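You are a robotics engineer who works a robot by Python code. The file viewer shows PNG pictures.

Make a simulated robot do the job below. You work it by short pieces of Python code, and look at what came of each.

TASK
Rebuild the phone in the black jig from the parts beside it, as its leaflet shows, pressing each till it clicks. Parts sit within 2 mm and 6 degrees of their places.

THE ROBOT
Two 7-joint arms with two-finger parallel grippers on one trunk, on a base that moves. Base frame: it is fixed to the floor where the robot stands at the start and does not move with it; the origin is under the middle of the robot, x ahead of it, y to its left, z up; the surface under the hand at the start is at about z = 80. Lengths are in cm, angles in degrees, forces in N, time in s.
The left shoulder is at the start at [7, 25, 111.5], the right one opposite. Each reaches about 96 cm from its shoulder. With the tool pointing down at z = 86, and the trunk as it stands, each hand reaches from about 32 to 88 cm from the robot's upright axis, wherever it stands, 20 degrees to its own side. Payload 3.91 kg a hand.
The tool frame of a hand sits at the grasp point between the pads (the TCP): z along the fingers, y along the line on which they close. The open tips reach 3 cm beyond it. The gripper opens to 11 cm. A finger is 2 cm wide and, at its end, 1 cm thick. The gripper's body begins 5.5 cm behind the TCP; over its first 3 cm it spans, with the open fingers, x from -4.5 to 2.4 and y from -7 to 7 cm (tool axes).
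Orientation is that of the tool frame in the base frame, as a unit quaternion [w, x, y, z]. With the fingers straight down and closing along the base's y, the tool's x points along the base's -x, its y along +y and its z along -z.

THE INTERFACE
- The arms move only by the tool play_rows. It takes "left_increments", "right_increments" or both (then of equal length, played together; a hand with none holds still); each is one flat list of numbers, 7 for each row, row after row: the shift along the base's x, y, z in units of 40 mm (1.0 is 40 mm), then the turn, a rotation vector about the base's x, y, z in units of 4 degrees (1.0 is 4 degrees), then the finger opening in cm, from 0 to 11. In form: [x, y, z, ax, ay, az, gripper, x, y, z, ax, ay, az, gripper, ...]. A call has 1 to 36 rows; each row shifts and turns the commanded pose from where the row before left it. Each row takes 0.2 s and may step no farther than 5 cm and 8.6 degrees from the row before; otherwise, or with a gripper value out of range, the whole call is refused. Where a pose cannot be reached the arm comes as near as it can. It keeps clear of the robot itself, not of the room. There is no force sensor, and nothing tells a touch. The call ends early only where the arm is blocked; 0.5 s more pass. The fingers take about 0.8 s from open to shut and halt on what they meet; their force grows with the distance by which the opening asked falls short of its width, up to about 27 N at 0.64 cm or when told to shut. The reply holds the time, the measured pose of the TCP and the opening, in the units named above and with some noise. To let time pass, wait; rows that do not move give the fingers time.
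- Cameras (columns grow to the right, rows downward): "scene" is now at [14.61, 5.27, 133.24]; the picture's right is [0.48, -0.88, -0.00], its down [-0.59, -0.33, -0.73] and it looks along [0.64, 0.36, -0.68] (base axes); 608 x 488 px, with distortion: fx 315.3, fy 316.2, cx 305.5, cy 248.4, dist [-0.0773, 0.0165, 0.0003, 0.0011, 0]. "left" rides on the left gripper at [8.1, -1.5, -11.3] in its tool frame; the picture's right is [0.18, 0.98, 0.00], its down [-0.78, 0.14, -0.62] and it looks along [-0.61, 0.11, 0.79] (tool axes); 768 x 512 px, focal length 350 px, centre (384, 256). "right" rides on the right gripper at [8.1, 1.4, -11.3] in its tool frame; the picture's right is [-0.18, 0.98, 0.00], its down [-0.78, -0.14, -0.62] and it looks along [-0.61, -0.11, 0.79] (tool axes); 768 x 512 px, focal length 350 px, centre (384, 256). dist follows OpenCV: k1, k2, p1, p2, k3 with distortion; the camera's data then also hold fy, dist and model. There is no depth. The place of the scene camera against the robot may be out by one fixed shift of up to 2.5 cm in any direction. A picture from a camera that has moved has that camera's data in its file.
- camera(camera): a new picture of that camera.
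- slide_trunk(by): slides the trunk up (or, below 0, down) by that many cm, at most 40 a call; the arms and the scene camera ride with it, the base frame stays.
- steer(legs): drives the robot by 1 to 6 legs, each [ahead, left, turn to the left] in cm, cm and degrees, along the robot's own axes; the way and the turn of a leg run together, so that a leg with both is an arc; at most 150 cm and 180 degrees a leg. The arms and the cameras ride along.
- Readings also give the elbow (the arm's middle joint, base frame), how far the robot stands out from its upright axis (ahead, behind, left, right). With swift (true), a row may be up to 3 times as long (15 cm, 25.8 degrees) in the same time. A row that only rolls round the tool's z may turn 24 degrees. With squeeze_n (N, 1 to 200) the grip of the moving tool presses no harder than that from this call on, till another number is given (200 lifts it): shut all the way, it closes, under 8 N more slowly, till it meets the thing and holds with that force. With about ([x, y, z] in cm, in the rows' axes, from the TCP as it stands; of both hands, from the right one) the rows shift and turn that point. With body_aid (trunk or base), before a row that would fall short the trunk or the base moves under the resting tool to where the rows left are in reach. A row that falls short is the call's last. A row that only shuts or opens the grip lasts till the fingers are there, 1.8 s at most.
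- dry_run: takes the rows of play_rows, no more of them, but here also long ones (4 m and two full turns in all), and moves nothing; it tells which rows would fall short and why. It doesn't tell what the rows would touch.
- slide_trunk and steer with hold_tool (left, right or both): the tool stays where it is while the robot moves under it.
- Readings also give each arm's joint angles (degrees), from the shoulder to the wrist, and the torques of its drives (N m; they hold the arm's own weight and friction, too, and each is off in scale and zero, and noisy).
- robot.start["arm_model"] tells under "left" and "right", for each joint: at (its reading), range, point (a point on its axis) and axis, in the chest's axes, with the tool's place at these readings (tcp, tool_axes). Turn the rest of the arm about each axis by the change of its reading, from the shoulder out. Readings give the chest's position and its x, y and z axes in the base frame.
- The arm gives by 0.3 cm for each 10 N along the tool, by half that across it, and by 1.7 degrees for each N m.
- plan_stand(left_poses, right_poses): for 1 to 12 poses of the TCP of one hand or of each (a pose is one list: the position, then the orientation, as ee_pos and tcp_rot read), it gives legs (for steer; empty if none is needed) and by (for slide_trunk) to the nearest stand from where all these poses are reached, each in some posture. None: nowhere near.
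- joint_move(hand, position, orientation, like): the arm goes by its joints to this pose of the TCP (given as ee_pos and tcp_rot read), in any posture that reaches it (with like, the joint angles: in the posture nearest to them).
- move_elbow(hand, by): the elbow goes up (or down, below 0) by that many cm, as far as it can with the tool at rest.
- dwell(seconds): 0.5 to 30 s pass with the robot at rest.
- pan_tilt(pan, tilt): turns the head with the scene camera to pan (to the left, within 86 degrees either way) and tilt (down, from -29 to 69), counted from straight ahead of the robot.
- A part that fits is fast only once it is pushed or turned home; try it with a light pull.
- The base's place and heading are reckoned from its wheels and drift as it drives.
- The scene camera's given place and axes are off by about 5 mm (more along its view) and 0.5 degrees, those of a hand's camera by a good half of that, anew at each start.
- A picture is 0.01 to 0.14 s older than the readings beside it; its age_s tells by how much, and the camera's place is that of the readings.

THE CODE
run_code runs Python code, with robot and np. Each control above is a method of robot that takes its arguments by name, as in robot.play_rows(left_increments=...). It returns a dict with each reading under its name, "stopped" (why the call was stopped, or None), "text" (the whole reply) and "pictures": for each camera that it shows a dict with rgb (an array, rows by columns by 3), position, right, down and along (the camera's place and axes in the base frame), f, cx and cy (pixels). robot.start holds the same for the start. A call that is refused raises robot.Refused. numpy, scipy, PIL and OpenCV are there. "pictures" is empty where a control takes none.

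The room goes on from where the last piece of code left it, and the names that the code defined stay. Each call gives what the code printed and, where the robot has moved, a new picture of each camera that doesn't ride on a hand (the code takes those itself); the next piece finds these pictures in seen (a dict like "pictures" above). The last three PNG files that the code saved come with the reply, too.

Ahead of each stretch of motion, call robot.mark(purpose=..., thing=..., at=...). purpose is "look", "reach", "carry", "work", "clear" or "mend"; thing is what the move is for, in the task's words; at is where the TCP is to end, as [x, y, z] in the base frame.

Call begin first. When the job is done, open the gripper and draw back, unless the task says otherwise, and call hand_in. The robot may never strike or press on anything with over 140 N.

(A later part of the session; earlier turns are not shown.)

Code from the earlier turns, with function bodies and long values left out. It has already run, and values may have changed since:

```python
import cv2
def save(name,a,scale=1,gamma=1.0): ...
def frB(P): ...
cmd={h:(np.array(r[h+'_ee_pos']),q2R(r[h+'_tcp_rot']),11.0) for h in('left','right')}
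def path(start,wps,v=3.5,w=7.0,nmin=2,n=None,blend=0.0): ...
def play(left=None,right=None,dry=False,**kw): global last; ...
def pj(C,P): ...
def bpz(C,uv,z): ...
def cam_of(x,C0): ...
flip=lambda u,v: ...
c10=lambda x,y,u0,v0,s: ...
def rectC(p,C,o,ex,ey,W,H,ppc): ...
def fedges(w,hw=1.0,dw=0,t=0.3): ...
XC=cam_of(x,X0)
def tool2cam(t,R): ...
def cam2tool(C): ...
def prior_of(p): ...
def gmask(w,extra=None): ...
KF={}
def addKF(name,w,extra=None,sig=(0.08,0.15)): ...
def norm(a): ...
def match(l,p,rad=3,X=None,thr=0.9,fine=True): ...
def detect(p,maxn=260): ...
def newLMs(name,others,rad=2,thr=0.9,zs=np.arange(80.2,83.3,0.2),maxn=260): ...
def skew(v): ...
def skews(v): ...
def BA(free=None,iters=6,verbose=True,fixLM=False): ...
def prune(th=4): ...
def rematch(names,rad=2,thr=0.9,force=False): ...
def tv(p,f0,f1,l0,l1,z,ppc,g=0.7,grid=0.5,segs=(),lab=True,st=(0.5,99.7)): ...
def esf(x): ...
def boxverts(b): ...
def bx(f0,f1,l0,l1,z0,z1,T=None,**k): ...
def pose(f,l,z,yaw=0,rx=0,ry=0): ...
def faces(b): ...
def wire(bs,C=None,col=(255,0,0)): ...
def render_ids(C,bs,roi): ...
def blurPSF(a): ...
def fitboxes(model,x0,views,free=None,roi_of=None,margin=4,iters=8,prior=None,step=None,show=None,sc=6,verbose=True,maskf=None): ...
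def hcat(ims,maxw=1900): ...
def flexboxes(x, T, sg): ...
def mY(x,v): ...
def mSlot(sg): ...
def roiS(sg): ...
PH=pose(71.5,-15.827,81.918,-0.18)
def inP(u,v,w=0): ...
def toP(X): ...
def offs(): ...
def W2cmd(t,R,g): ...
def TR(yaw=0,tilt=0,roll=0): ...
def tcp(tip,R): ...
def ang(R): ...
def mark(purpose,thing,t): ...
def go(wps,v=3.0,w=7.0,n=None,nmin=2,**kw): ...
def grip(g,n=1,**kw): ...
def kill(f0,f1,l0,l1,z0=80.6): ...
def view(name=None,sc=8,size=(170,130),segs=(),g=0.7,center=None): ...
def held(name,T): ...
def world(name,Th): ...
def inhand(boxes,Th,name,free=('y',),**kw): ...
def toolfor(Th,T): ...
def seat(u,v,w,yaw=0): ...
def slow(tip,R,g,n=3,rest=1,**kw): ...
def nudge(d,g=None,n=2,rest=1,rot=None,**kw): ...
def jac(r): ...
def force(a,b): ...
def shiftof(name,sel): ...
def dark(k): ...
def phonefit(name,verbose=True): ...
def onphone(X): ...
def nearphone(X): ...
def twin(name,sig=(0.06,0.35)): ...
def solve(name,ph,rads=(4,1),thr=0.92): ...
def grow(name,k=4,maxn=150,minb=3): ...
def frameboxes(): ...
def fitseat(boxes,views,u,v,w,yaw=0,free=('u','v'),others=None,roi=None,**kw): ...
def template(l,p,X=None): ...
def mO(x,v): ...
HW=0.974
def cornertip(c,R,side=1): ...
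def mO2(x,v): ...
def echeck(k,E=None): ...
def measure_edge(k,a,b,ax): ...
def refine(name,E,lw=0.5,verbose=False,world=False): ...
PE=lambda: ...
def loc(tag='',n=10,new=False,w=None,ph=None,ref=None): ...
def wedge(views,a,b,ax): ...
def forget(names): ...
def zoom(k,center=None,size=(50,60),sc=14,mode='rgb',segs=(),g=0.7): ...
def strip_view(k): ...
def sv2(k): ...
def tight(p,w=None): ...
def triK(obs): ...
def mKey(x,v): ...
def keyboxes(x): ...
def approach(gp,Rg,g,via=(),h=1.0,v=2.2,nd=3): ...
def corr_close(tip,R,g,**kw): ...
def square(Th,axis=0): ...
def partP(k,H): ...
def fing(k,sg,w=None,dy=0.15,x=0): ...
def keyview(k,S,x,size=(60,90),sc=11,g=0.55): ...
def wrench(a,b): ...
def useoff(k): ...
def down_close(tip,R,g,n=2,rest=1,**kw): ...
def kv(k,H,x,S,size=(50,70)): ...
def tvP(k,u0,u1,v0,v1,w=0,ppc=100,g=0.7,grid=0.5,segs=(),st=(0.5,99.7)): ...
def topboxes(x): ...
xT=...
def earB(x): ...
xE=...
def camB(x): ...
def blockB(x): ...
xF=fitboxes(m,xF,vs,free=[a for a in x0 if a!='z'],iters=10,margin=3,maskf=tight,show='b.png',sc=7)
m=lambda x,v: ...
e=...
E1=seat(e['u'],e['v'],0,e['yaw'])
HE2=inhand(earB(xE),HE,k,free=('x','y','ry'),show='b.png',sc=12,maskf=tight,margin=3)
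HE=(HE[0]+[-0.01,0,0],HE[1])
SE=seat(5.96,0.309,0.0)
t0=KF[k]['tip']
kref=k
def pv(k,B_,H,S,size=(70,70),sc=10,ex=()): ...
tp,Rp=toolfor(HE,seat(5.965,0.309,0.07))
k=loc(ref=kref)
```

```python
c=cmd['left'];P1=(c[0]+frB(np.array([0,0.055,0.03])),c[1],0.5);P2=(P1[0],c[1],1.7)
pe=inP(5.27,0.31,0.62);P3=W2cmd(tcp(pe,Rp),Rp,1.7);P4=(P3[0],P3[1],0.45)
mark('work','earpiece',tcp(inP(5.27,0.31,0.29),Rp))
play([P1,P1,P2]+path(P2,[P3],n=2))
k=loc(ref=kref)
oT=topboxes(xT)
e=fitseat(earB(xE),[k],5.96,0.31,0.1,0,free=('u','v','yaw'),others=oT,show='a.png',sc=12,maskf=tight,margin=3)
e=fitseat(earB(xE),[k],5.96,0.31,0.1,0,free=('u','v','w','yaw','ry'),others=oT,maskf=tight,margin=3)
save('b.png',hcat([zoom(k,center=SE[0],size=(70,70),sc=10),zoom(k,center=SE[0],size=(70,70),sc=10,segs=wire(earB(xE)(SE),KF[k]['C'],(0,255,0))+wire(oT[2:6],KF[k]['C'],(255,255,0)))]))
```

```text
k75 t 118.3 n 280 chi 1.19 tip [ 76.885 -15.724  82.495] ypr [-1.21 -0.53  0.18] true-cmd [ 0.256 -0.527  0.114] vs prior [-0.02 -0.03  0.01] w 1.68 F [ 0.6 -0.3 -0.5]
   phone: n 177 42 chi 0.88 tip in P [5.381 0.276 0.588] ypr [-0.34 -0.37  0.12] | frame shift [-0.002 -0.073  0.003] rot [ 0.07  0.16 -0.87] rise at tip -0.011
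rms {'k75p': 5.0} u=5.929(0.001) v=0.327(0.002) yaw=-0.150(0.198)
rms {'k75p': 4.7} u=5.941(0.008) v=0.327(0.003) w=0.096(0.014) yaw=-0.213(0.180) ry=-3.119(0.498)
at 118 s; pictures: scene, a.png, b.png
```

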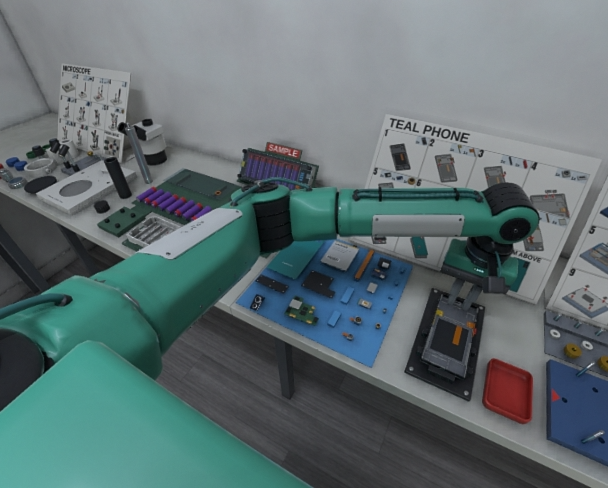

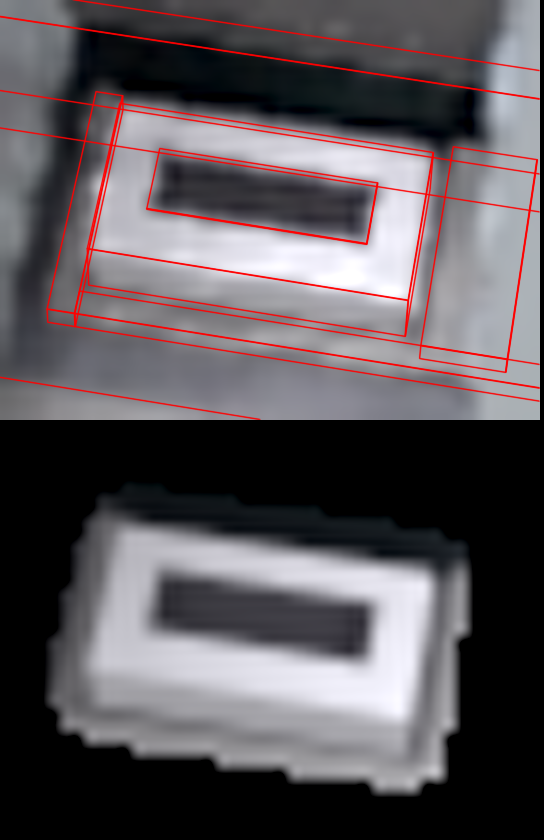

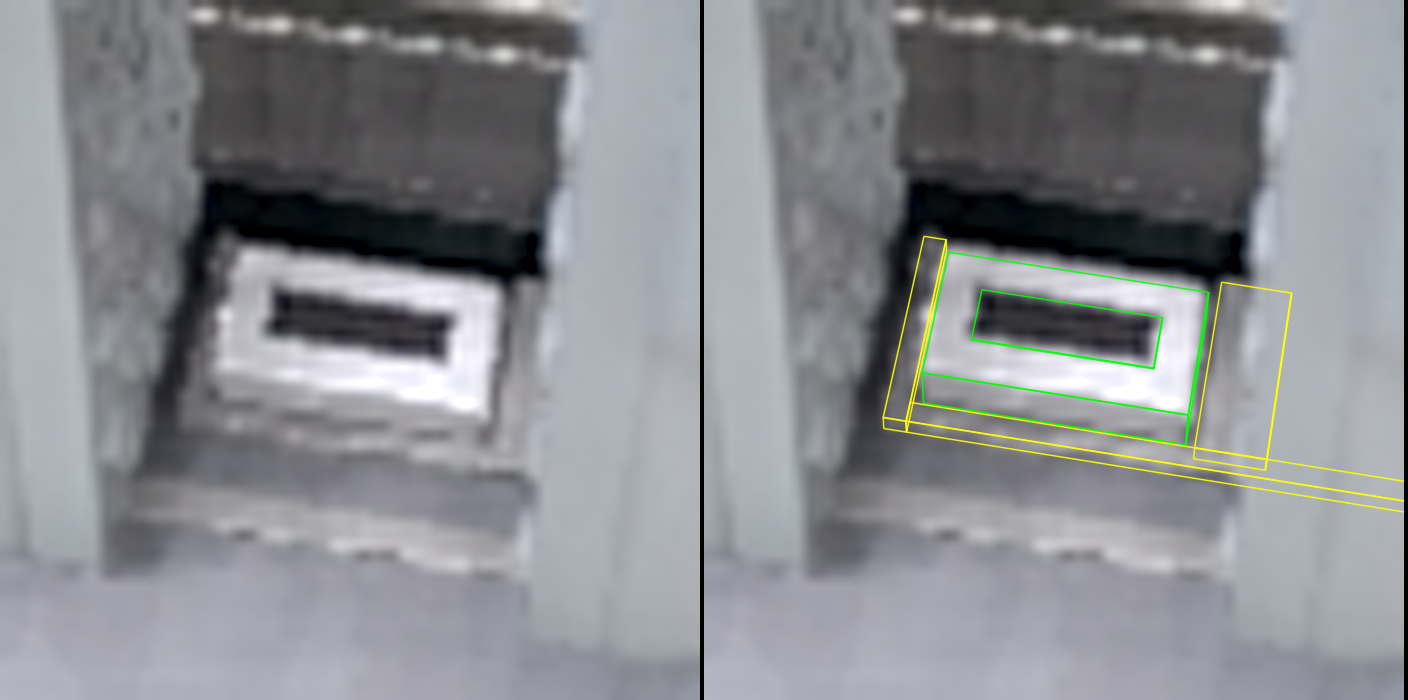

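```python
kref=k
def press(tip0,w1,R,g,n=3,rest=1,pre=1):
    """go to tip0 (with opening g), then push straight down till the commanded tip height is w1 (phone frame)"""
    P0=W2cmd(tcp(tip0,R),R,g);t1=np.array(tip0,float);t1[2]=PH[0][2]+w1;P1=W2cmd(tcp(t1,R),R,g)
    return play([P0]*pre+path(P0,[P1],n=n)+[P1]*rest)
Rp=TR(-0.18,-0.5,0)
press(inP(5.25,0.32,0.58),-0.18,Rp,0.45)
k=loc(ref=kref);print(fing(k,1,x=-0.7),fing(k,-1,x=-0.7))
save('b.png',hcat([zoom(k,center=SE[0],size=(70,70),sc=10),zoom(k,center=SE[0],size=(70,70),sc=10,segs=wire(earB(xE)(SE),KF[k]['C'],(0,255,0))+wire(oT[2:6],KF[k]['C'],(255,255,0)))]))
```

```text
k76 t 119.5 n 303 chi 1.14 tip [ 76.719 -15.644  82.164] ypr [-0.79 -0.34  0.04] true-cmd [ 0.205 -0.49   0.552] vs prior [-0.01  0.02 -0.04] w 0.4 F [ 0.1 -1.2  6.6]
   phone: n 183 44 chi 0.82 tip in P [5.219 0.349 0.265] ypr [ 0.07 -0.14  0.04] | frame shift [-0.006 -0.071 -0.001] rot [ 0.    0.2  -0.85] rise at tip -0.018
[5.918 0.702 0.263] [5.921e+00 2.000e-03 2.630e-01]
at 119 s; pictures: scene, b.png
```

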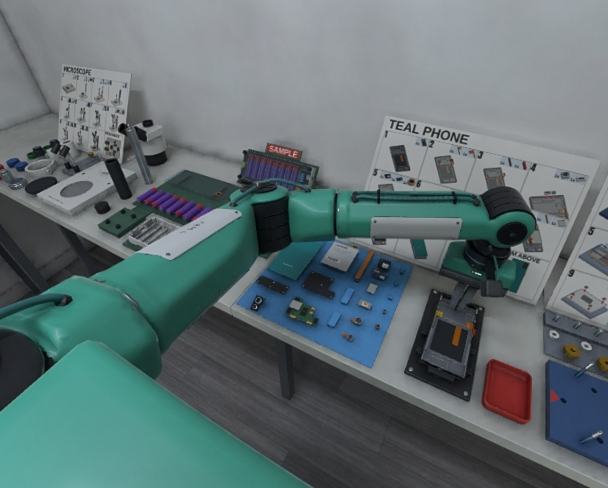

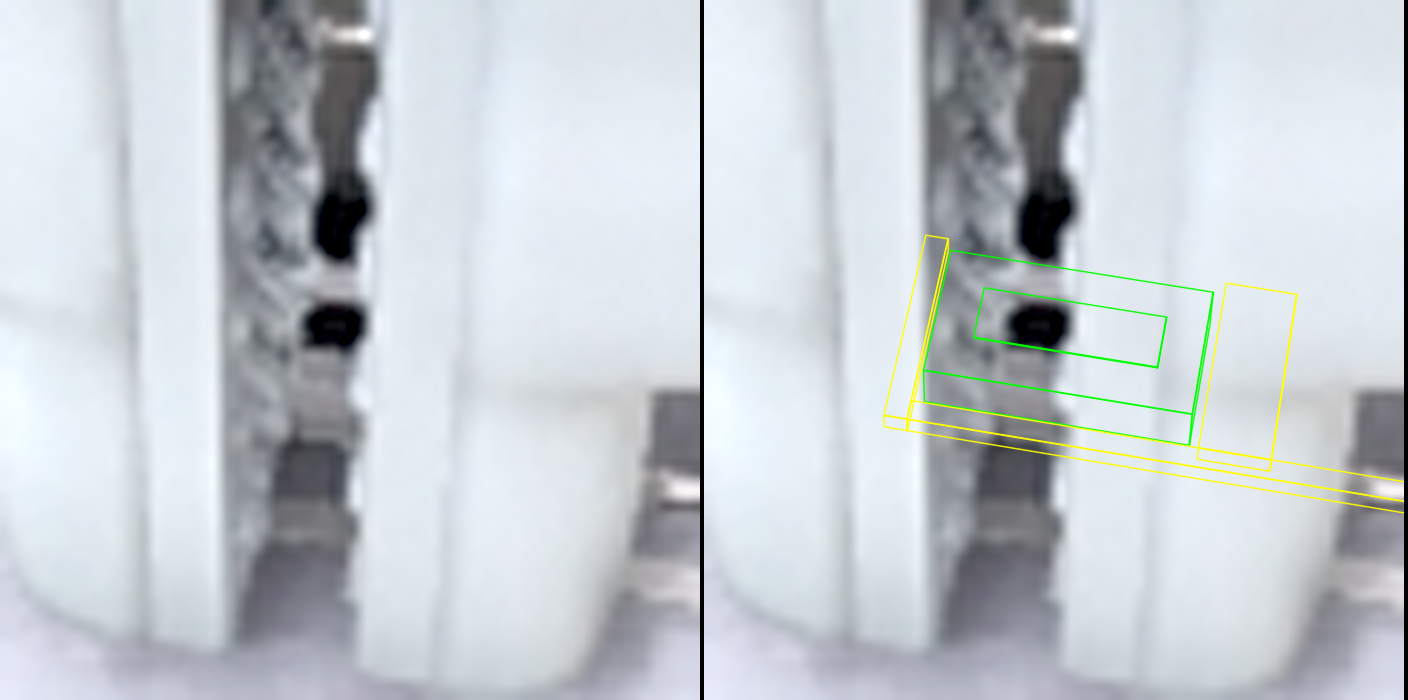

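```python
useoff('k75p')
F0=pose(xF['f'],xF['l'],xF['z'],xF['yaw']);Rf=TR(0,0,0);gF=F0[0]+[-0.60,0,0.135]
mark('clear','earpiece',tcp(inP(4.6,1.0,1.6),Rp))
go([(inP(5.22,0.33,0.75),Rp,1.2),(inP(4.6,0.9,1.6),Rf,2.2)],n=3)
k=loc(new=True)
e=fitseat(earB(xE),[k],5.95,0.31,0.0,0,free=('u','v','yaw'),others=oT,show='a.png',sc=12,maskf=tight,margin=3)
e2=fitseat(earB(xE),['k75p'],5.95,0.31,0.0,0,free=('u','v','yaw'),others=oT,maskf=tight,margin=3)
```

```text
k77 t 120.5 n 406 chi 1.15 tip [ 76.026 -14.826  83.615] ypr [-0.78  0.35 -0.01] true-cmd [ 0.15  -0.251  0.223] vs prior [ 0.12 -0.03 -0.07] w 2.22 F 
   phone: n 215 46 chi 0.82 tip in P [4.509 1.145 1.712] ypr [0.01 0.49 0.04] | frame shift [-0.007 -0.069 -0.002] rot [-0.05  0.14 -0.79] rise at tip -0.014
   new landmarks 75 ['k67', 'k42', 'k66', 'k39'] 2107
   new landmarks 35 ['k67p', 'k46p', 'k66p', 'k39p'] 2142
rms {'k77p': 7.1} u=5.965(0.002) v=0.305(0.003) yaw=-0.581(0.376)
rms {'k75p': 5.3} u=5.987(0.002) v=0.336(0.002) yaw=-0.181(0.221)
at 120 s; pictures: scene, a.png
```

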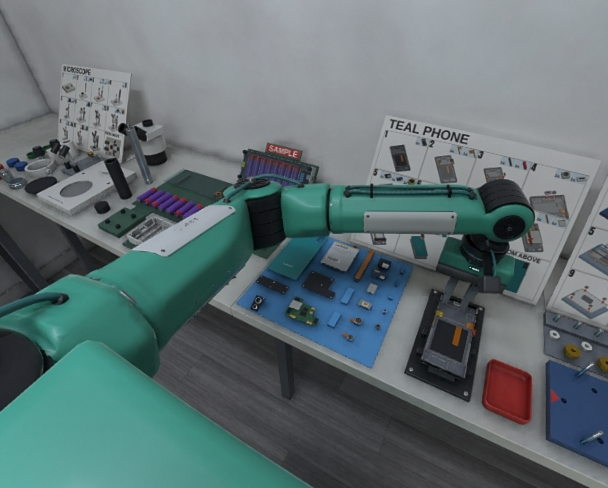

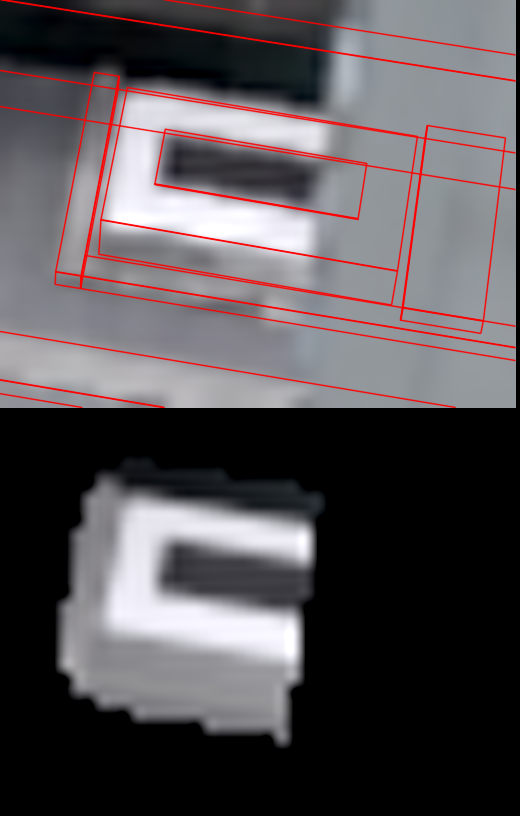

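```python
mark('reach','front camera',tcp(gF,Rf))
useoff('k73p')
go([(gF+[1.2,-3.0,2.6],Rf,1.5),(gF+[0.1,-0.3,1.3],Rf,1.3),(gF+[0,0,0.5],Rf,1.3)],v=2.2)
k=loc(new=True)
e=fitseat(earB(xE),[k+'p','k77p'],5.96,0.31,0.03,0,free=('u','v','w','yaw'),others=oT,show='b.png',sc=12,maskf=tight,margin=3)
m=lambda x,v:camB(x)(pose(x['f'],x['l'],x['z'],x['yaw']))+blockB(x)
xF2=fitboxes(m,xF,[k,'M1','k51','k62','k54','k70','k4'],free=['f','l','yaw','H','A','Bw','h'],iters=6,margin=3,maskf=tight,show='a.png',sc=7)
```

```text
k78 t 122.5 n 133 chi 0.97 tip [69.319 -3.589 81.62 ] ypr [-0.82 -0.19 -0.2 ] true-cmd [ 0.232 -0.478  0.094] vs prior [ 0.09 -0.11  0.07] w 1.28 F 
   new landmarks 18 ['k69', 'k52', 'k47', 'k77'] 2160
   new landmarks 18 ['k69p', 'k52p', 'k46p', 'M1p'] 2178
rms {'k77p': 7.0} u=5.943(0.014) v=0.302(0.003) w=0.037(0.023) yaw=-0.687(0.396)
rms {'k78': 6.8, 'M1': 12.3, 'k51': 11.5, 'k62': 9.4, 'k54': 7.6, 'k70': 10.9, 'k4': 7.4} f=69.837(0.001) l=-3.404(0.001) yaw=0.021(0.327) H=0.274(0.003) A=0.695(0.005) Bw=0.692(0.004) h=0.154(0.003)
at 123 s; pictures: scene, b.png, a.png
```

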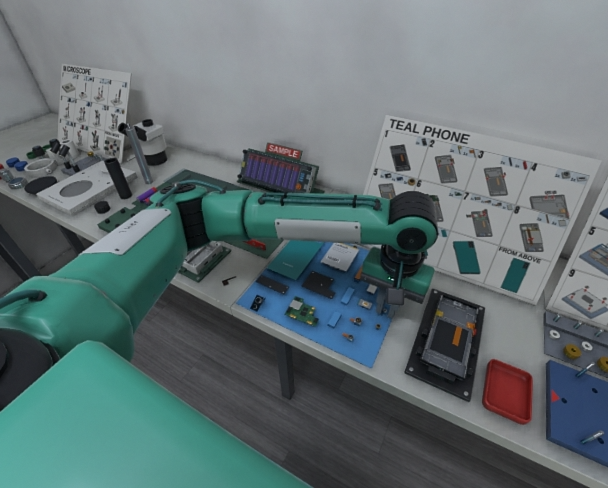

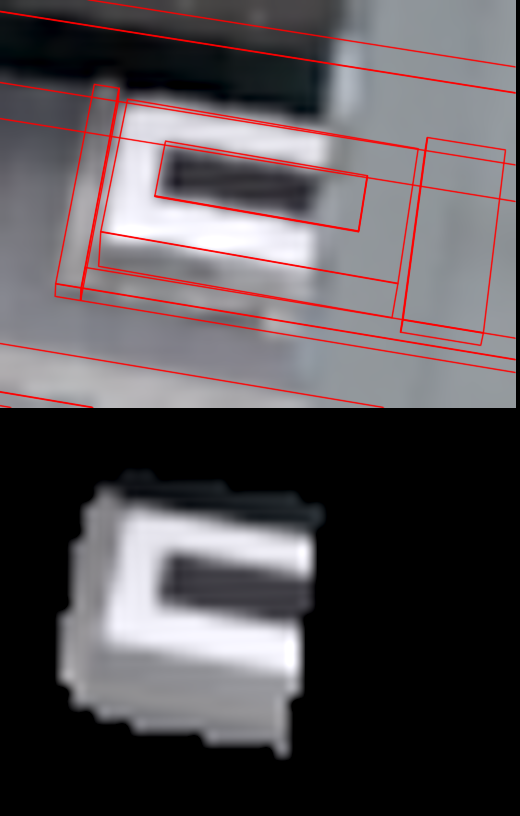

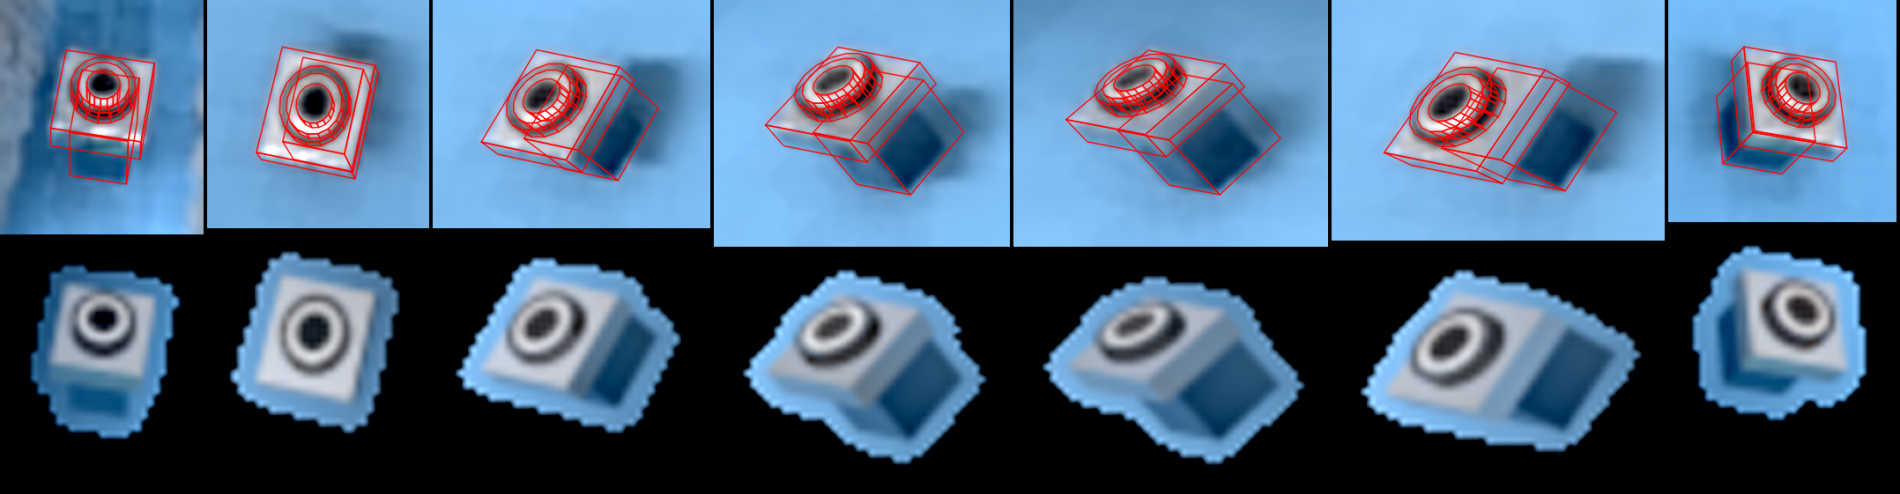

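```python
xF=xF2;F0=pose(xF['f'],xF['l'],xF['z'],0);gF=F0[0]+[-0.62,-0.01,0.145]
down_close(gF,Rf,0.25,n=2,rest=2)
kill(69.2,70.5,-4,-2.8,81.0)
k=loc(ref='k78')
HF=square(held(k,F0));print(HF[0],held(k,F0)[0])
HF2=inhand(camB(xF),HF,k,free=('x','y','ry'),show='b.png',sc=14,maskf=tight,margin=3);print(HF2[0])
save('a.png',hcat([zoom(k,center=F0[0],size=(50,50),sc=14),zoom(k,center=F0[0],size=(50,50),sc=14,segs=wire(camB(xF)(world(k,HF))[:2]+blockB(xF),KF[k]['C']))]))
```

```text
k79 t 124.4 n 139 chi 0.93 tip [69.267 -3.494 81.281] ypr [-0.32  0.28 -0.21] true-cmd [ 0.268 -0.546  0.14 ] vs prior [ 0.03 -0.05  0.03] w 0.63 F [-0.1  0.3 -0.7]
[-0.56830402  0.          3.19364785] [-0.56830402  0.09404342  3.19364785]
rms {'k79': 10.9} x=0.071(0.021) y=0.078(0.013) ry=3.310(2.523)
[-0.49699858  0.07760598  3.19364785]
at 124 s; pictures: scene, b.png, a.png
```

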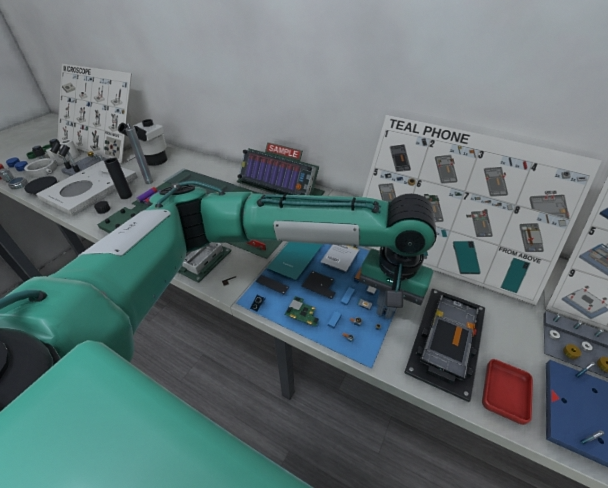

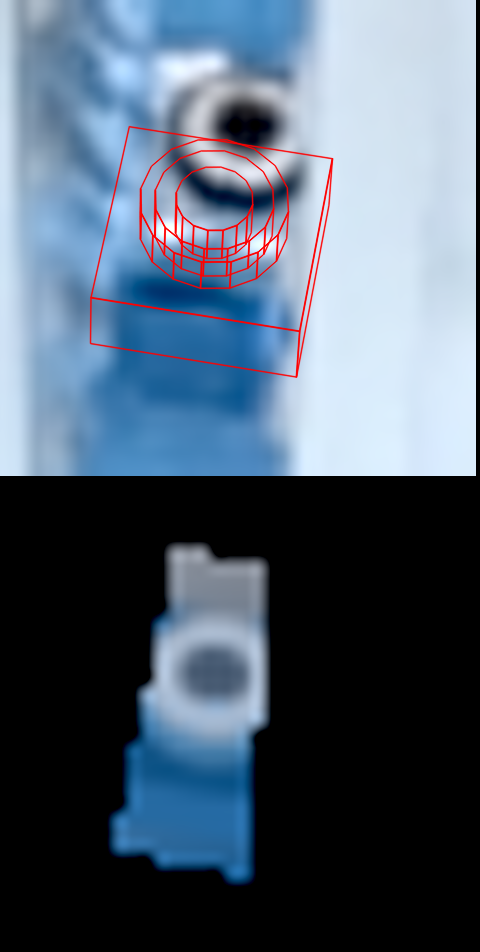

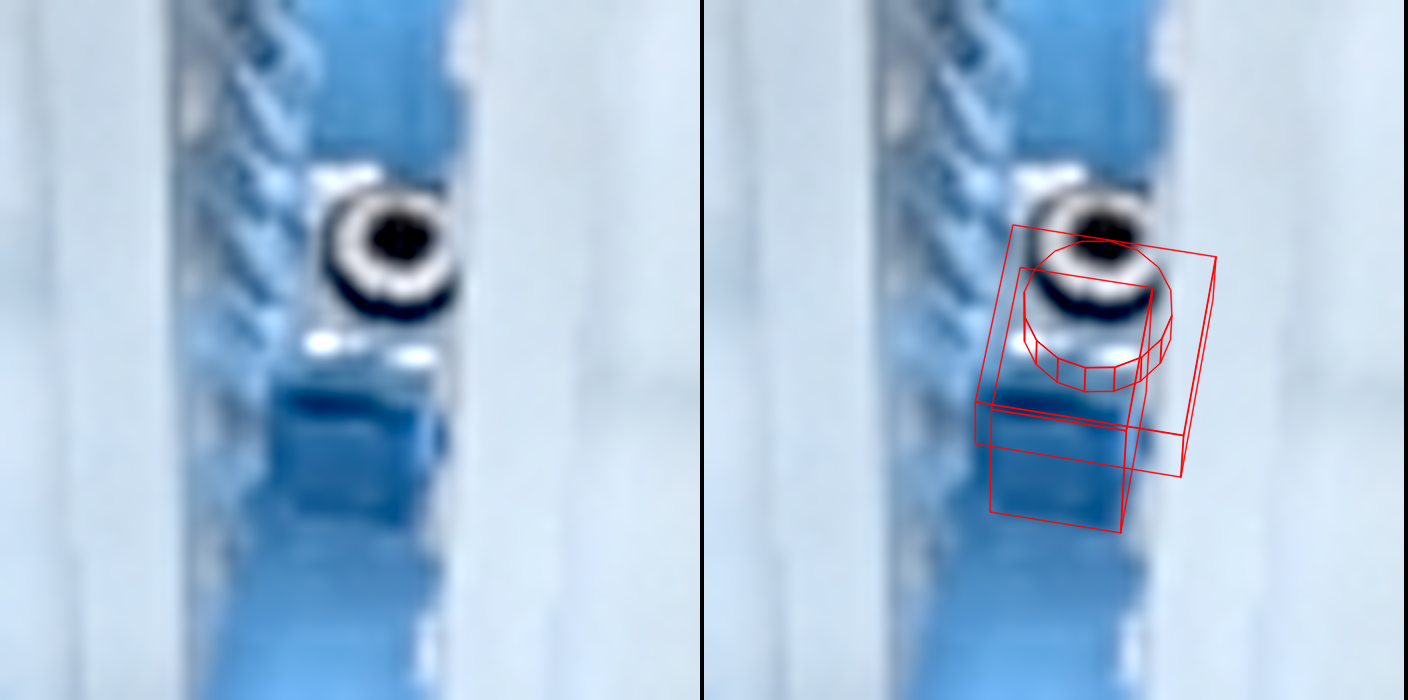

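```python
H0=(HF[0]+[-0.27,0,0],HF[1])
HF2=inhand(camB(xF),H0,k,free=('x','y'),show='b.png',sc=14,maskf=tight,margin=3);print(HF2[0])
HF3=inhand(camB(xF),HF2,k,free=('x','y','ry','rx','yaw'),show='a.png',sc=14,maskf=tight,margin=3);print(HF3[0])
for dz in (0,-0.15,-0.3,-0.45):
    H0=(HF2[0]*[1,0,1]+np.array([-0.6*dz,0,dz]),HF[1]);print(dz);inhand(camB(xF),H0,k,free=('x','y'),maskf=tight,margin=3)
```

```text
rms {'k79': 6.6} x=0.033(0.004) y=0.027(0.005)
[-0.80580041  0.02723566  3.19364785]
rms {'k79': 6.3} x=-0.021(0.008) y=0.013(0.011) ry=-2.931(0.993) rx=-1.719(1.138) yaw=0.314(2.317)
[-0.82702009  0.04021514  3.19364785]
0
rms {'k79': 6.6} x=0.000(0.005) y=0.027(0.006)
-0.15
rms {'k79': 6.5} x=0.001(0.004) y=0.013(0.005)
-0.3
rms {'k79': 6.3} x=0.002(0.004) y=0.000(0.005)
-0.45
rms {'k79': 6.2} x=0.002(0.004) y=-0.014(0.005)
at 124 s; pictures: b.png, a.png
```

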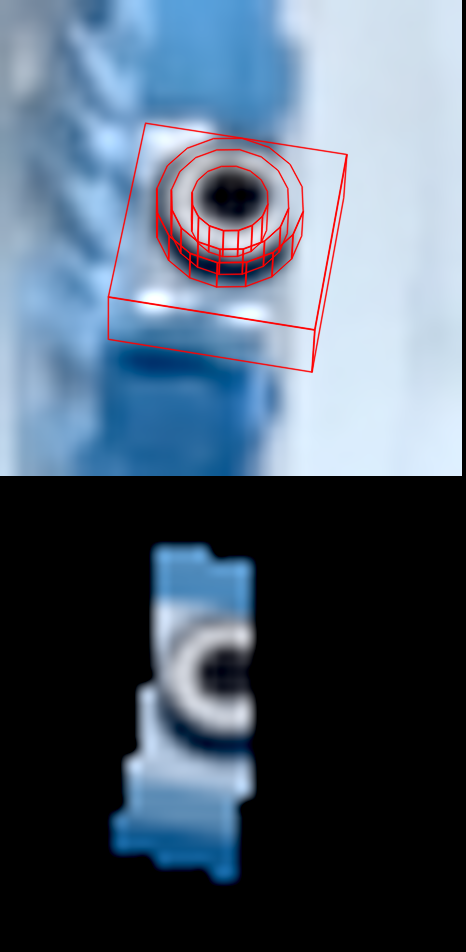

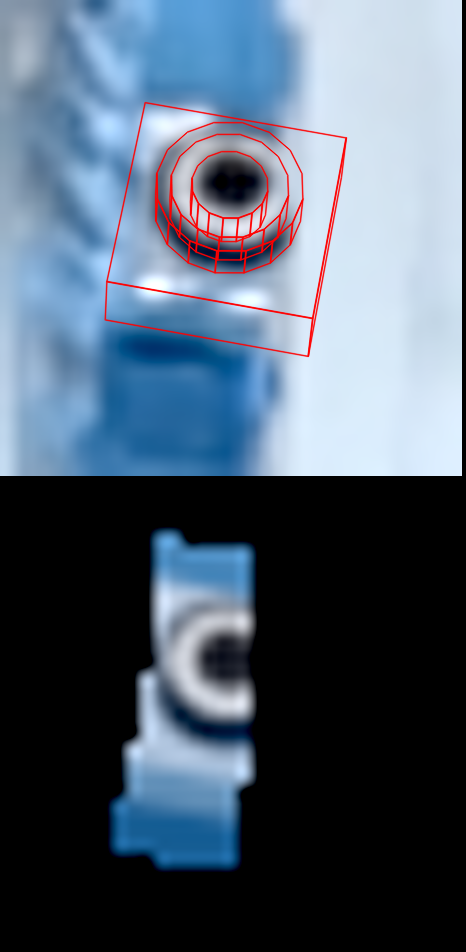

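```python
def darkc(k,uv0,r=3.2):
    a=KF[k]['rgb'].mean(2);c=np.array(uv0,float)
    for it in range(8):
        x0,y0=int(round(c[0])),int(round(c[1]));yy,xx=np.mgrid[y0-6:y0+7,x0-6:x0+7];d=np.hypot(xx-c[0],(yy-c[1])/0.9)
        w=np.clip(r+.5-d,0,1);v=a[yy,xx];hi=np.percentile(v[(d>r-.8)&(d<r+.5)],30);w=w*np.clip(hi-v,0,None)
        c=np.array([(w*xx).sum(),(w*yy).sum()])/w.sum()
    return c
top=np.array([0,0,xF['H']+xF['h']+.01])
for kk,T in (('k78',F0),('k79',world('k79',HF2))):
    X=T[0]+T[1]@top;u0_=pj(KF[kk]['C'],X);c=darkc(kk,u0_);t,R=cam2tool(KF[kk]['C'])
    print(kk,'model',u0_.round(2),'meas',c.round(2))
    for dz in(0,0.2,0.4):
        Y=bpz(KF[kk]['C'],c[None],X[2]+dz)[0];print('   dz',dz,'world',Y.round(3),'tool',(R.T@(Y-t)).round(3))
# finger near edges
for kk in ('k69','k70','k72','k73','k79','k78','k75'):
    p=KF[kk];w=p['w'];o=[]
    for sg in(1,-1):
        A_=np.array([[HW,sg*(w/2+0.3),1.9],[HW,sg*(w/2+0.3),2.7]]);B_=np.array([[HW,sg*(w/2+0.0),1.9],[HW,sg*(w/2+0.0),2.7]])
        ys=np.arange(-0.25,0.55,0.01);prof=[]
        for y in ys:
            uv=pj(XC,np.array([[HW,sg*(w/2+y),z] for z in np.linspace(1.9,2.7,12)])).astype(np.float32)
            prof.append(cv2.remap(p['rgb'].mean(2).astype(np.float32),uv[None,:,0],uv[None,:,1],cv2.INTER_CUBIC).mean())
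        prof=np.array(prof);gr=np.gradient(prof);i=np.argmax(gr[10:45])+10;j=np.argmin(prof[45:70])+45
        ww=np.clip(gr[i-6:i+7],0,None)**2;o+=[round(float((ys[i-6:i+7]*ww).sum()/ww.sum()),3),round(ys[j],2)]
    print(kk,w,o,'centre',round((o[0]-o[2])/2,3))
```

```text
k78 model [380.75 209.8 ] meas [380.73 210.07]
   dz 0 world [69.851 -3.402 81.528] tool [-0.529  0.194  3.09 ]
   dz 0.2 world [69.735 -3.419 81.728] tool [-0.414  0.176  2.89 ]
   dz 0.4 world [69.62  -3.435 81.928] tool [-0.298  0.157  2.691]
k79 model [376.08 218.3 ] meas [375.89 218.5 ]
   dz 0 world [70.086 -3.478 81.529] tool [-0.82   0.02   2.756]
   dz 0.2 world [69.962 -3.493 81.729] tool [-0.697  0.003  2.555]
   dz 0.4 world [69.837 -3.508 81.929] tool [-0.574 -0.013  2.355]
k69 1.25 [0.071, np.float64(0.42), -0.13, np.float64(0.41)] centre 0.101
k70 1.25 [0.067, np.float64(0.43), -0.129, np.float64(0.42)] centre 0.098
k72 1.21 [0.076, np.float64(0.43), 0.013, np.float64(0.42)] centre 0.032
k73 1.21 [0.076, np.float64(0.43), 0.01, np.float64(0.43)] centre 0.033
k79 0.63 [0.085, np.float64(0.42), 0.01, np.float64(0.43)] centre 0.038
k78 1.28 [0.074, np.float64(0.43), -0.009, np.float64(0.43)] centre 0.041
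k75 1.68 [0.096, np.float64(0.44), 0.02, np.float64(0.44)] centre 0.038
at 124 s; pictures: none, as the robot has not moved
```

```python
mark('mend','front camera',tcp(KF['k79']['tip']-[0,0,0.15],Rf))
nudge([0,0,-0.16],n=1,rest=1)
k=loc(ref='k79')
HF3=inhand(camB(xF),HF2,k,free=('x','y'),maskf=tight,margin=3);print(HF3[0],HF2[0])
save('a.png',hcat([zoom(kk,center=F0[0],size=(50,50),sc=14) for kk in('k79',k)]))
```

```text
k80 t 124.9 n 140 chi 0.90 tip [69.318 -3.486 81.105] ypr [-0.31  0.26 -0.22] true-cmd [ 0.32  -0.537  0.124] vs prior [ 0.04 -0.05 -0.01] w 0.63 F [-0.4  0.1  1.1]
rms {'k80': 6.6} x=0.002(0.004) y=-0.002(0.005)
[-0.80385131  0.02520758  3.19364785] [-0.80580041  0.02723566  3.19364785]
at 125 s; pictures: scene, a.png
```

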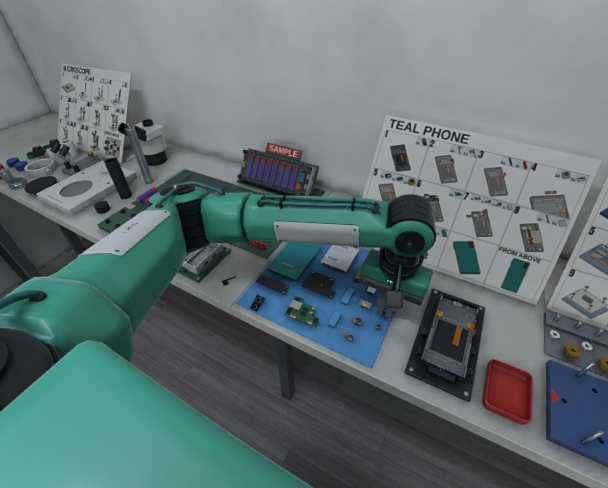

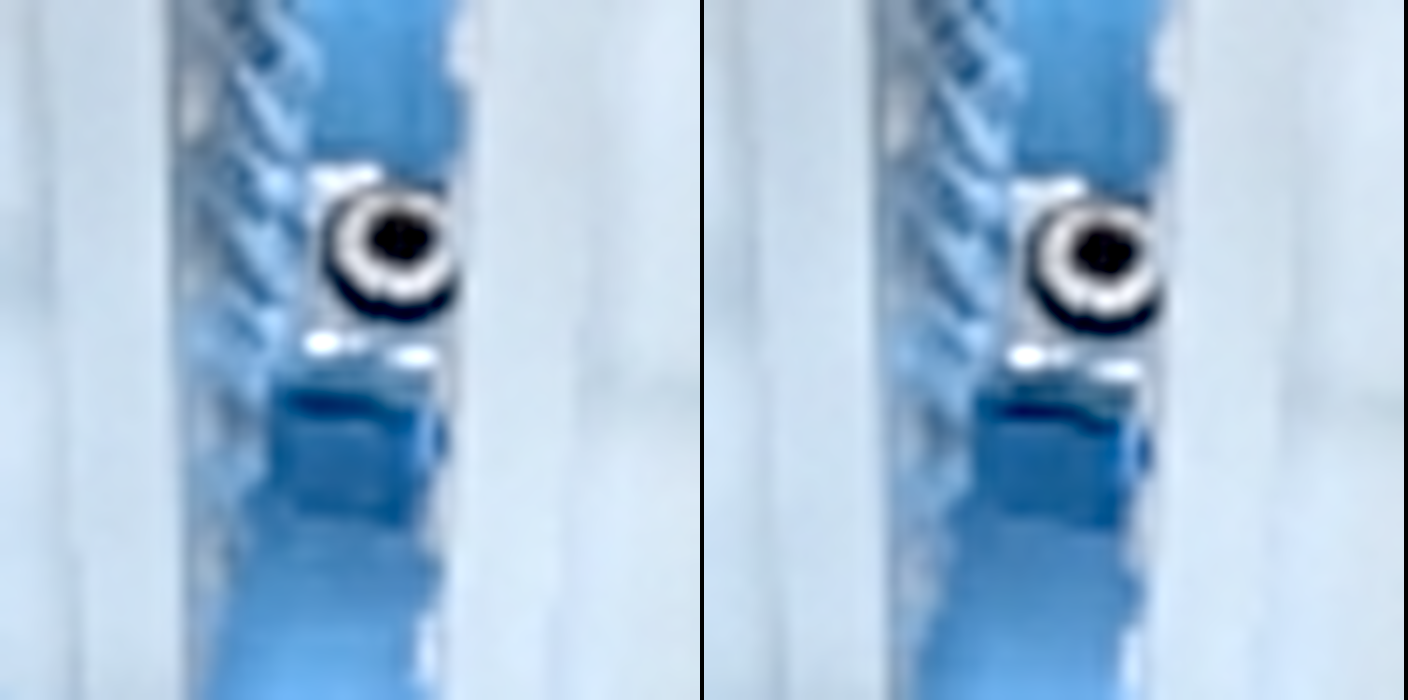

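```python
nudge([-0.03,0.075,-0.05],n=1,rest=0)
nudge([0,0,-0.2],n=1,rest=1)
k=loc(ref='k79')
HF3=inhand(camB(xF),HF2,k,free=('x','y'),maskf=tight,margin=3);print(HF3[0],HF2[0])
save('a.png',hcat([zoom(kk,center=F0[0],size=(50,50),sc=14,segs=wire(camB(xF)(F0)[:1]+blockB(xF),KF[kk]['C'])) for kk in('k80',k)]))
```

```text
k81 t 125.8 n 139 chi 0.86 tip [69.213 -3.433 80.936] ypr [-0.33  0.29 -0.24] true-cmd [ 0.244 -0.559  0.205] vs prior [ 0.04 -0.01 -0.01] w 0.63 F [-0.7 -0.   1.2]
rms {'k81': 6.8} x=0.001(0.003) y=-0.002(0.004)
[-0.80466998  0.02559904  3.19364785] [-0.80580041  0.02723566  3.19364785]
at 126 s; pictures: scene, a.png
```

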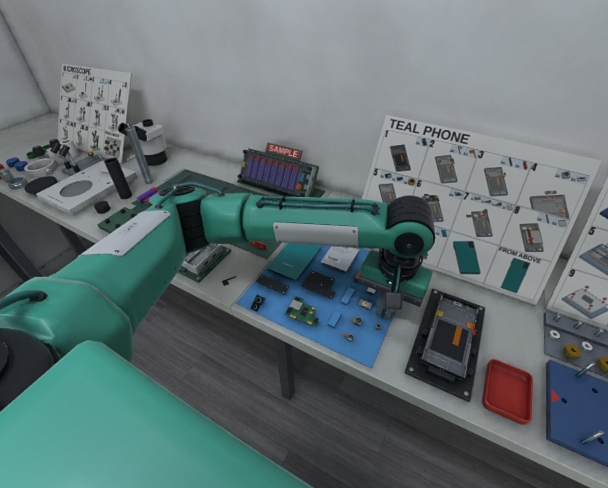

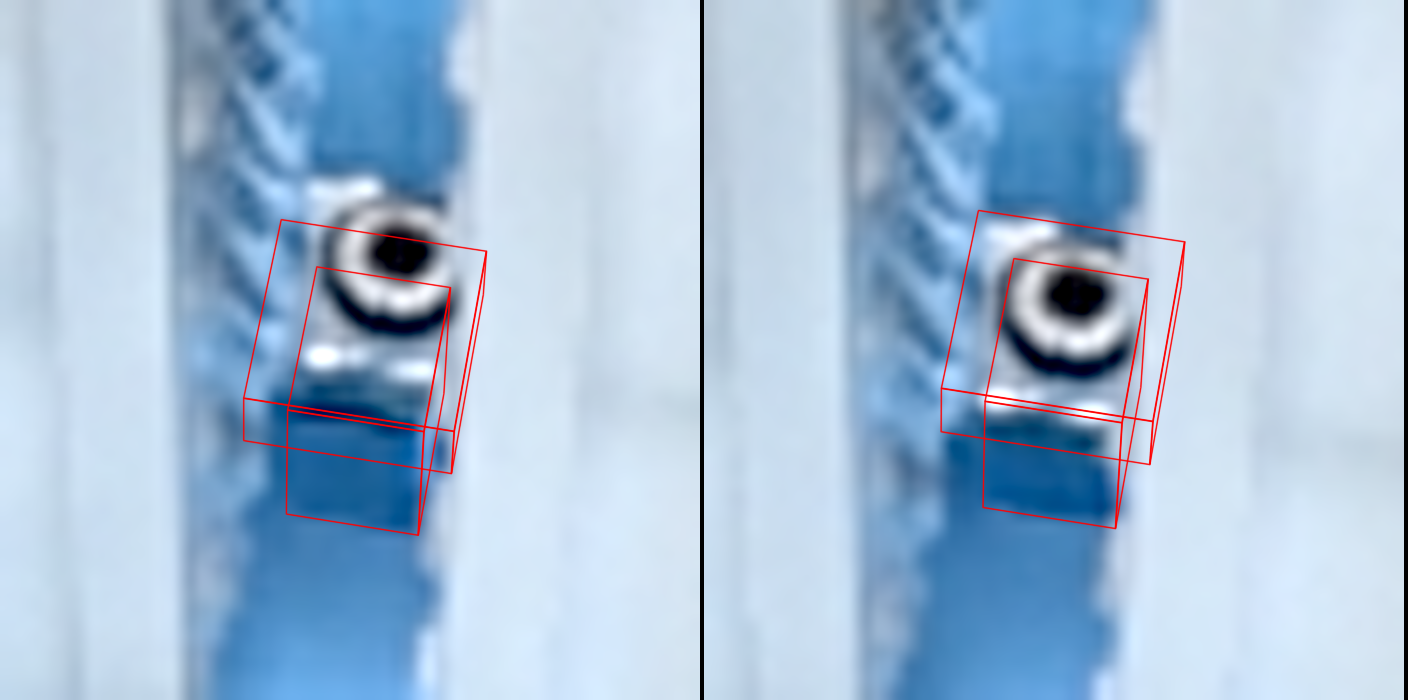

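```python
c=cmd['left'];P1=(c[0]+frB(np.array([0,0,0.05])),c[1],0.25);P2=(P1[0],c[1],1.15);P3=(c[0]+frB(np.array([0,0.01,0.335])),c[1],1.15)
play([P1,P2,P3,P3])
k=loc(ref='k79')
m=lambda x,v:camB(x)(pose(x['f'],x['l'],x['z'],x['yaw']))+blockB(dict(x,f=69.837,l=-3.404))
xF3=fitboxes(m,xF,[k],free=['f','l','yaw'],iters=8,margin=3,maskf=tight,show='a.png',sc=12)
F0=pose(xF3['f'],xF3['l'],xF['z'],xF3['yaw']);print(held(k,F0)[0])
```

```text
k82 t 127.2 n 132 chi 0.83 tip [69.163 -3.481 81.199] ypr [-0.33  0.23 -0.19] true-cmd [ 0.197 -0.62   0.133] vs prior [ 0.06 -0.06 -0.  ] w 1.12 F [ 0.1 -0.3 -0. ]
rms {'k82': 7.3} f=69.836(0.003) l=-3.434(0.002) yaw=-0.118(0.628)
[-0.6729767   0.05092447  3.11163126]
at 127 s; pictures: scene, a.png
```

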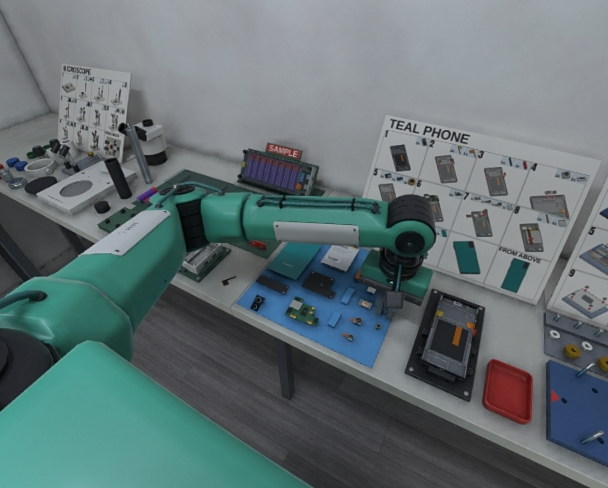

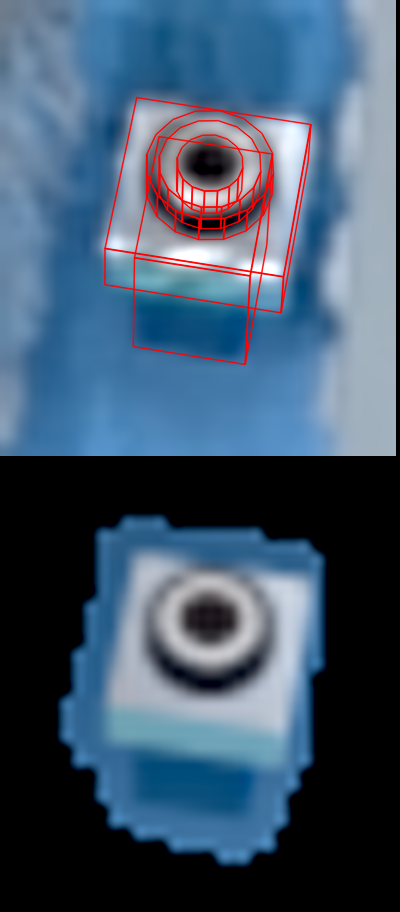

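```python
mark('reach','front camera',tcp(KF[k]['tip'],Rf))
grip(0.0,squeeze_n=12)
k=loc(ref='k82')
HF=square(held(k,F0));print(HF[0],held(k,F0)[0])
HF2=inhand(camB(xF),HF,k,free=('x','y'),show='b.png',sc=14,maskf=tight,margin=3);print(HF2[0])
```

```text
k83 t 127.7 n 138 chi 0.82 tip [69.128 -3.449 81.229] ypr [-0.32  0.11 -0.09] true-cmd [ 0.168 -0.592  0.163] vs prior [ 0.06 -0.05 -0.01] w 0.62 F [-0.1  0.1  0.8]
[-0.7079496   0.          3.14077831] [-0.7079496   0.0185908   3.14077831]
rms {'k83': 8.9} x=0.055(0.004) y=0.021(0.005)
[-0.65315461  0.02139098  3.14077831]
at 128 s; pictures: scene, b.png
```

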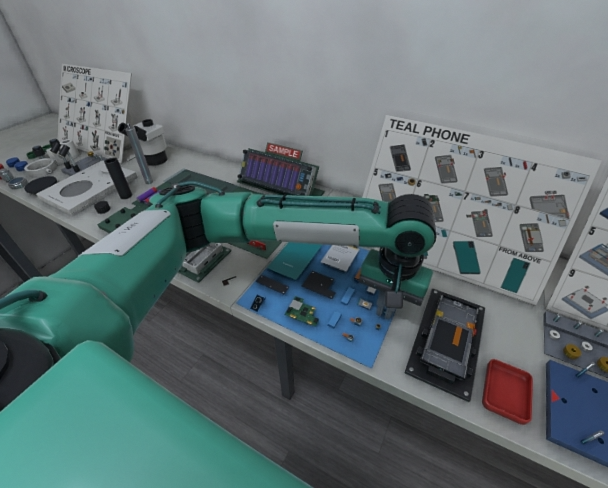

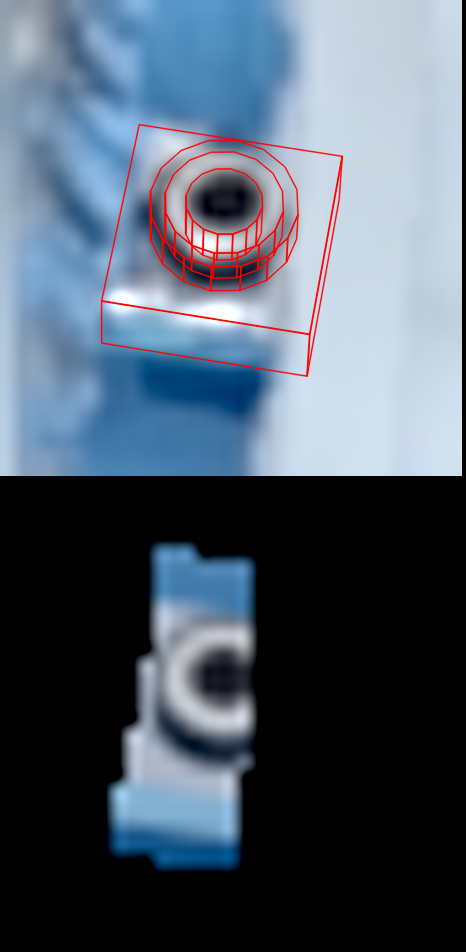

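```python
HF=(np.array([-0.675,0,3.135]),HF[1])
SF=seat(5.96,-1.0875,0);tp,Rp=toolfor(HF,SF)
mark('carry','front camera',tcp(tp+[0,0,0.14],Rp))
useoff('k75p');t0=KF[k]['tip']
go([(t0+[0.0,0.0,1.0],Rf,0),(np.array([71.0,-7.0,83.8]),Rf,0),(tp+[-0.9,1.6,1.9],Rp,0),(tp+[-0.15,0,1.1],Rp,0),(tp+[-0.08,0,0.42],Rp,0)],v=2.2)
k=loc(new=True);print(partP(k,HF));kref=k
HF2=inhand(camB(xF),HF,k,free=('x','y'),maskf=tight,margin=3);print(HF2[0])
save('a.png',pv(k,lambda T:camB(xF)(T)[:2],HF,SF,ex=topboxes(xT)[2:6],size=(60,60),sc=12))
```

```text
k84 t 130.1 n 315 chi 1.22 tip [ 76.775 -16.93   82.45 ] ypr [-0.78  0.08  0.13] true-cmd [ 0.32  -0.373  0.104] vs prior [0.06 0.09 0.05] w 0.62 F 
   phone: n 213 45 chi 0.98 tip in P [ 5.292 -0.939  0.554] ypr [-0.03  0.34  0.01] | frame shift [-0.004 -0.077  0.003] rot [ 0.13  0.26 -0.75] rise at tip -0.023
   new landmarks 67 ['k67', 'k51', 'k66', 'k64'] 2245
   new landmarks 46 ['k67p', 'k51p', 'k66p', 'k64p'] 2291
(array([ 5.968, -0.937,  0.423]), array([ 0.15, -0.23,  0.01]))
rms {'k84p': 9.3} x=0.027(0.004) y=0.021(0.005)
[-0.64789434  0.02081461  3.135     ]
at 130 s; pictures: scene, a.png
```

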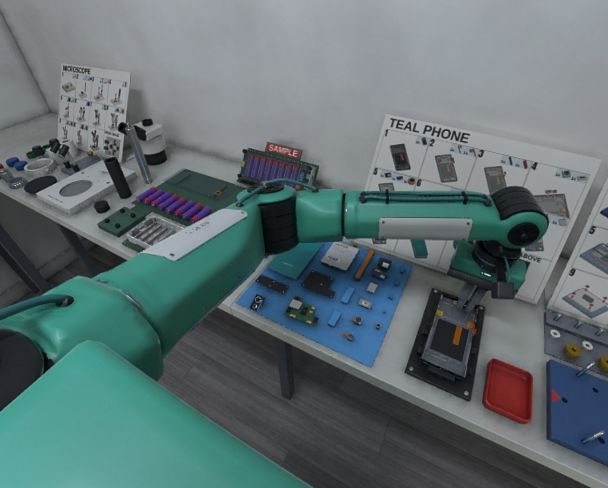

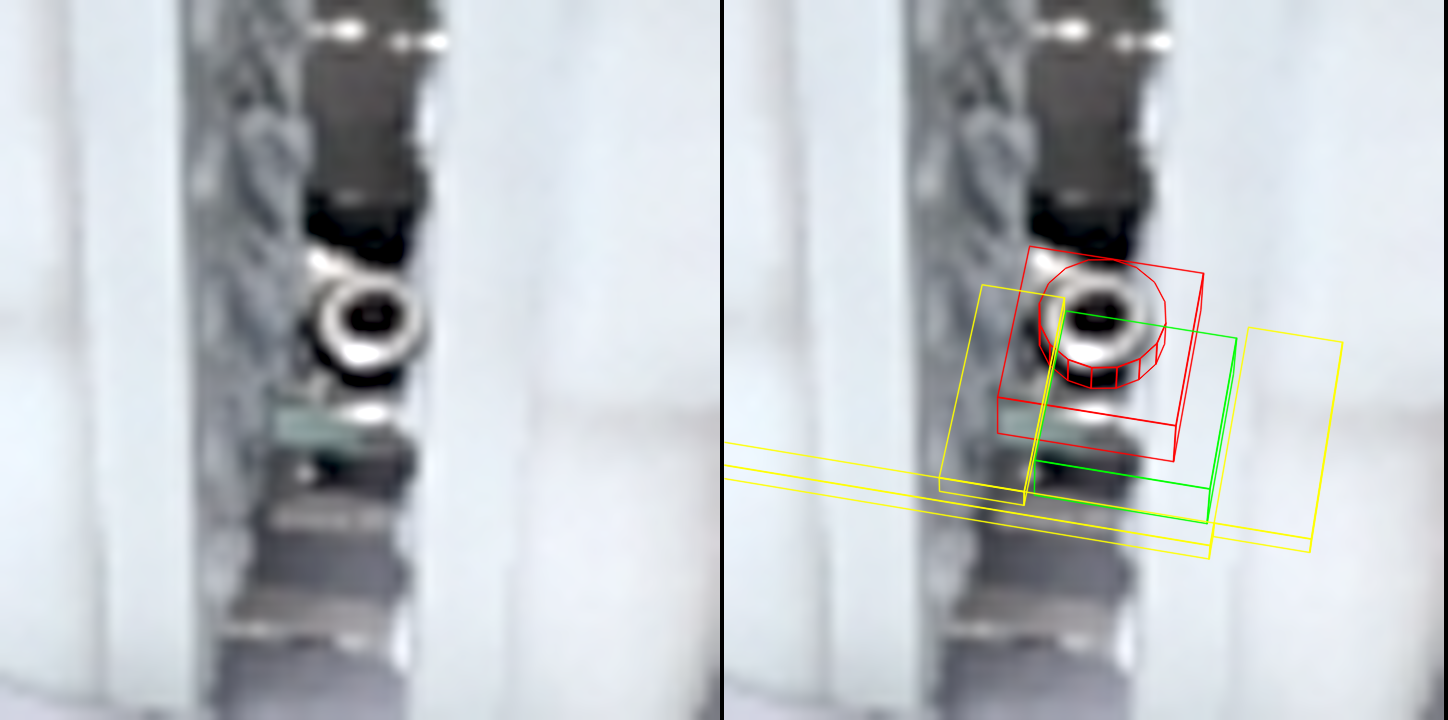

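```python
HF=(np.array([-0.665,0,3.135]),HF[1])
tp,Rp=toolfor(HF,seat(5.97,-1.07,0.155))
slow(tp,Rp,0,n=2,rest=0)
k=loc(ref=kref);print(partP(k,HF))
save('a.png',pv(k,lambda T:camB(xF)(T)[:2],HF,SF,ex=topboxes(xT)[2:6],size=(60,60),sc=12))
```

```text
k85 t 130.9 n 362 chi 1.18 tip [ 76.728 -17.139  82.247] ypr [-0.76  0.14  0.14] true-cmd [ 0.247 -0.451  0.167] vs prior [0.05 0.   0.05] w 0.62 F [0.7 0.2 0.6]
   phone: n 229 46 chi 0.91 tip in P [ 5.253 -1.141  0.348] ypr [0.05 0.36 0.03] | frame shift [-0.006 -0.081  0.003] rot [ 0.11  0.22 -0.81] rise at tip -0.019
(array([ 5.919, -1.138,  0.217]), array([ 0.23, -0.25,  0.03]))
at 131 s; pictures: scene, a.png
```

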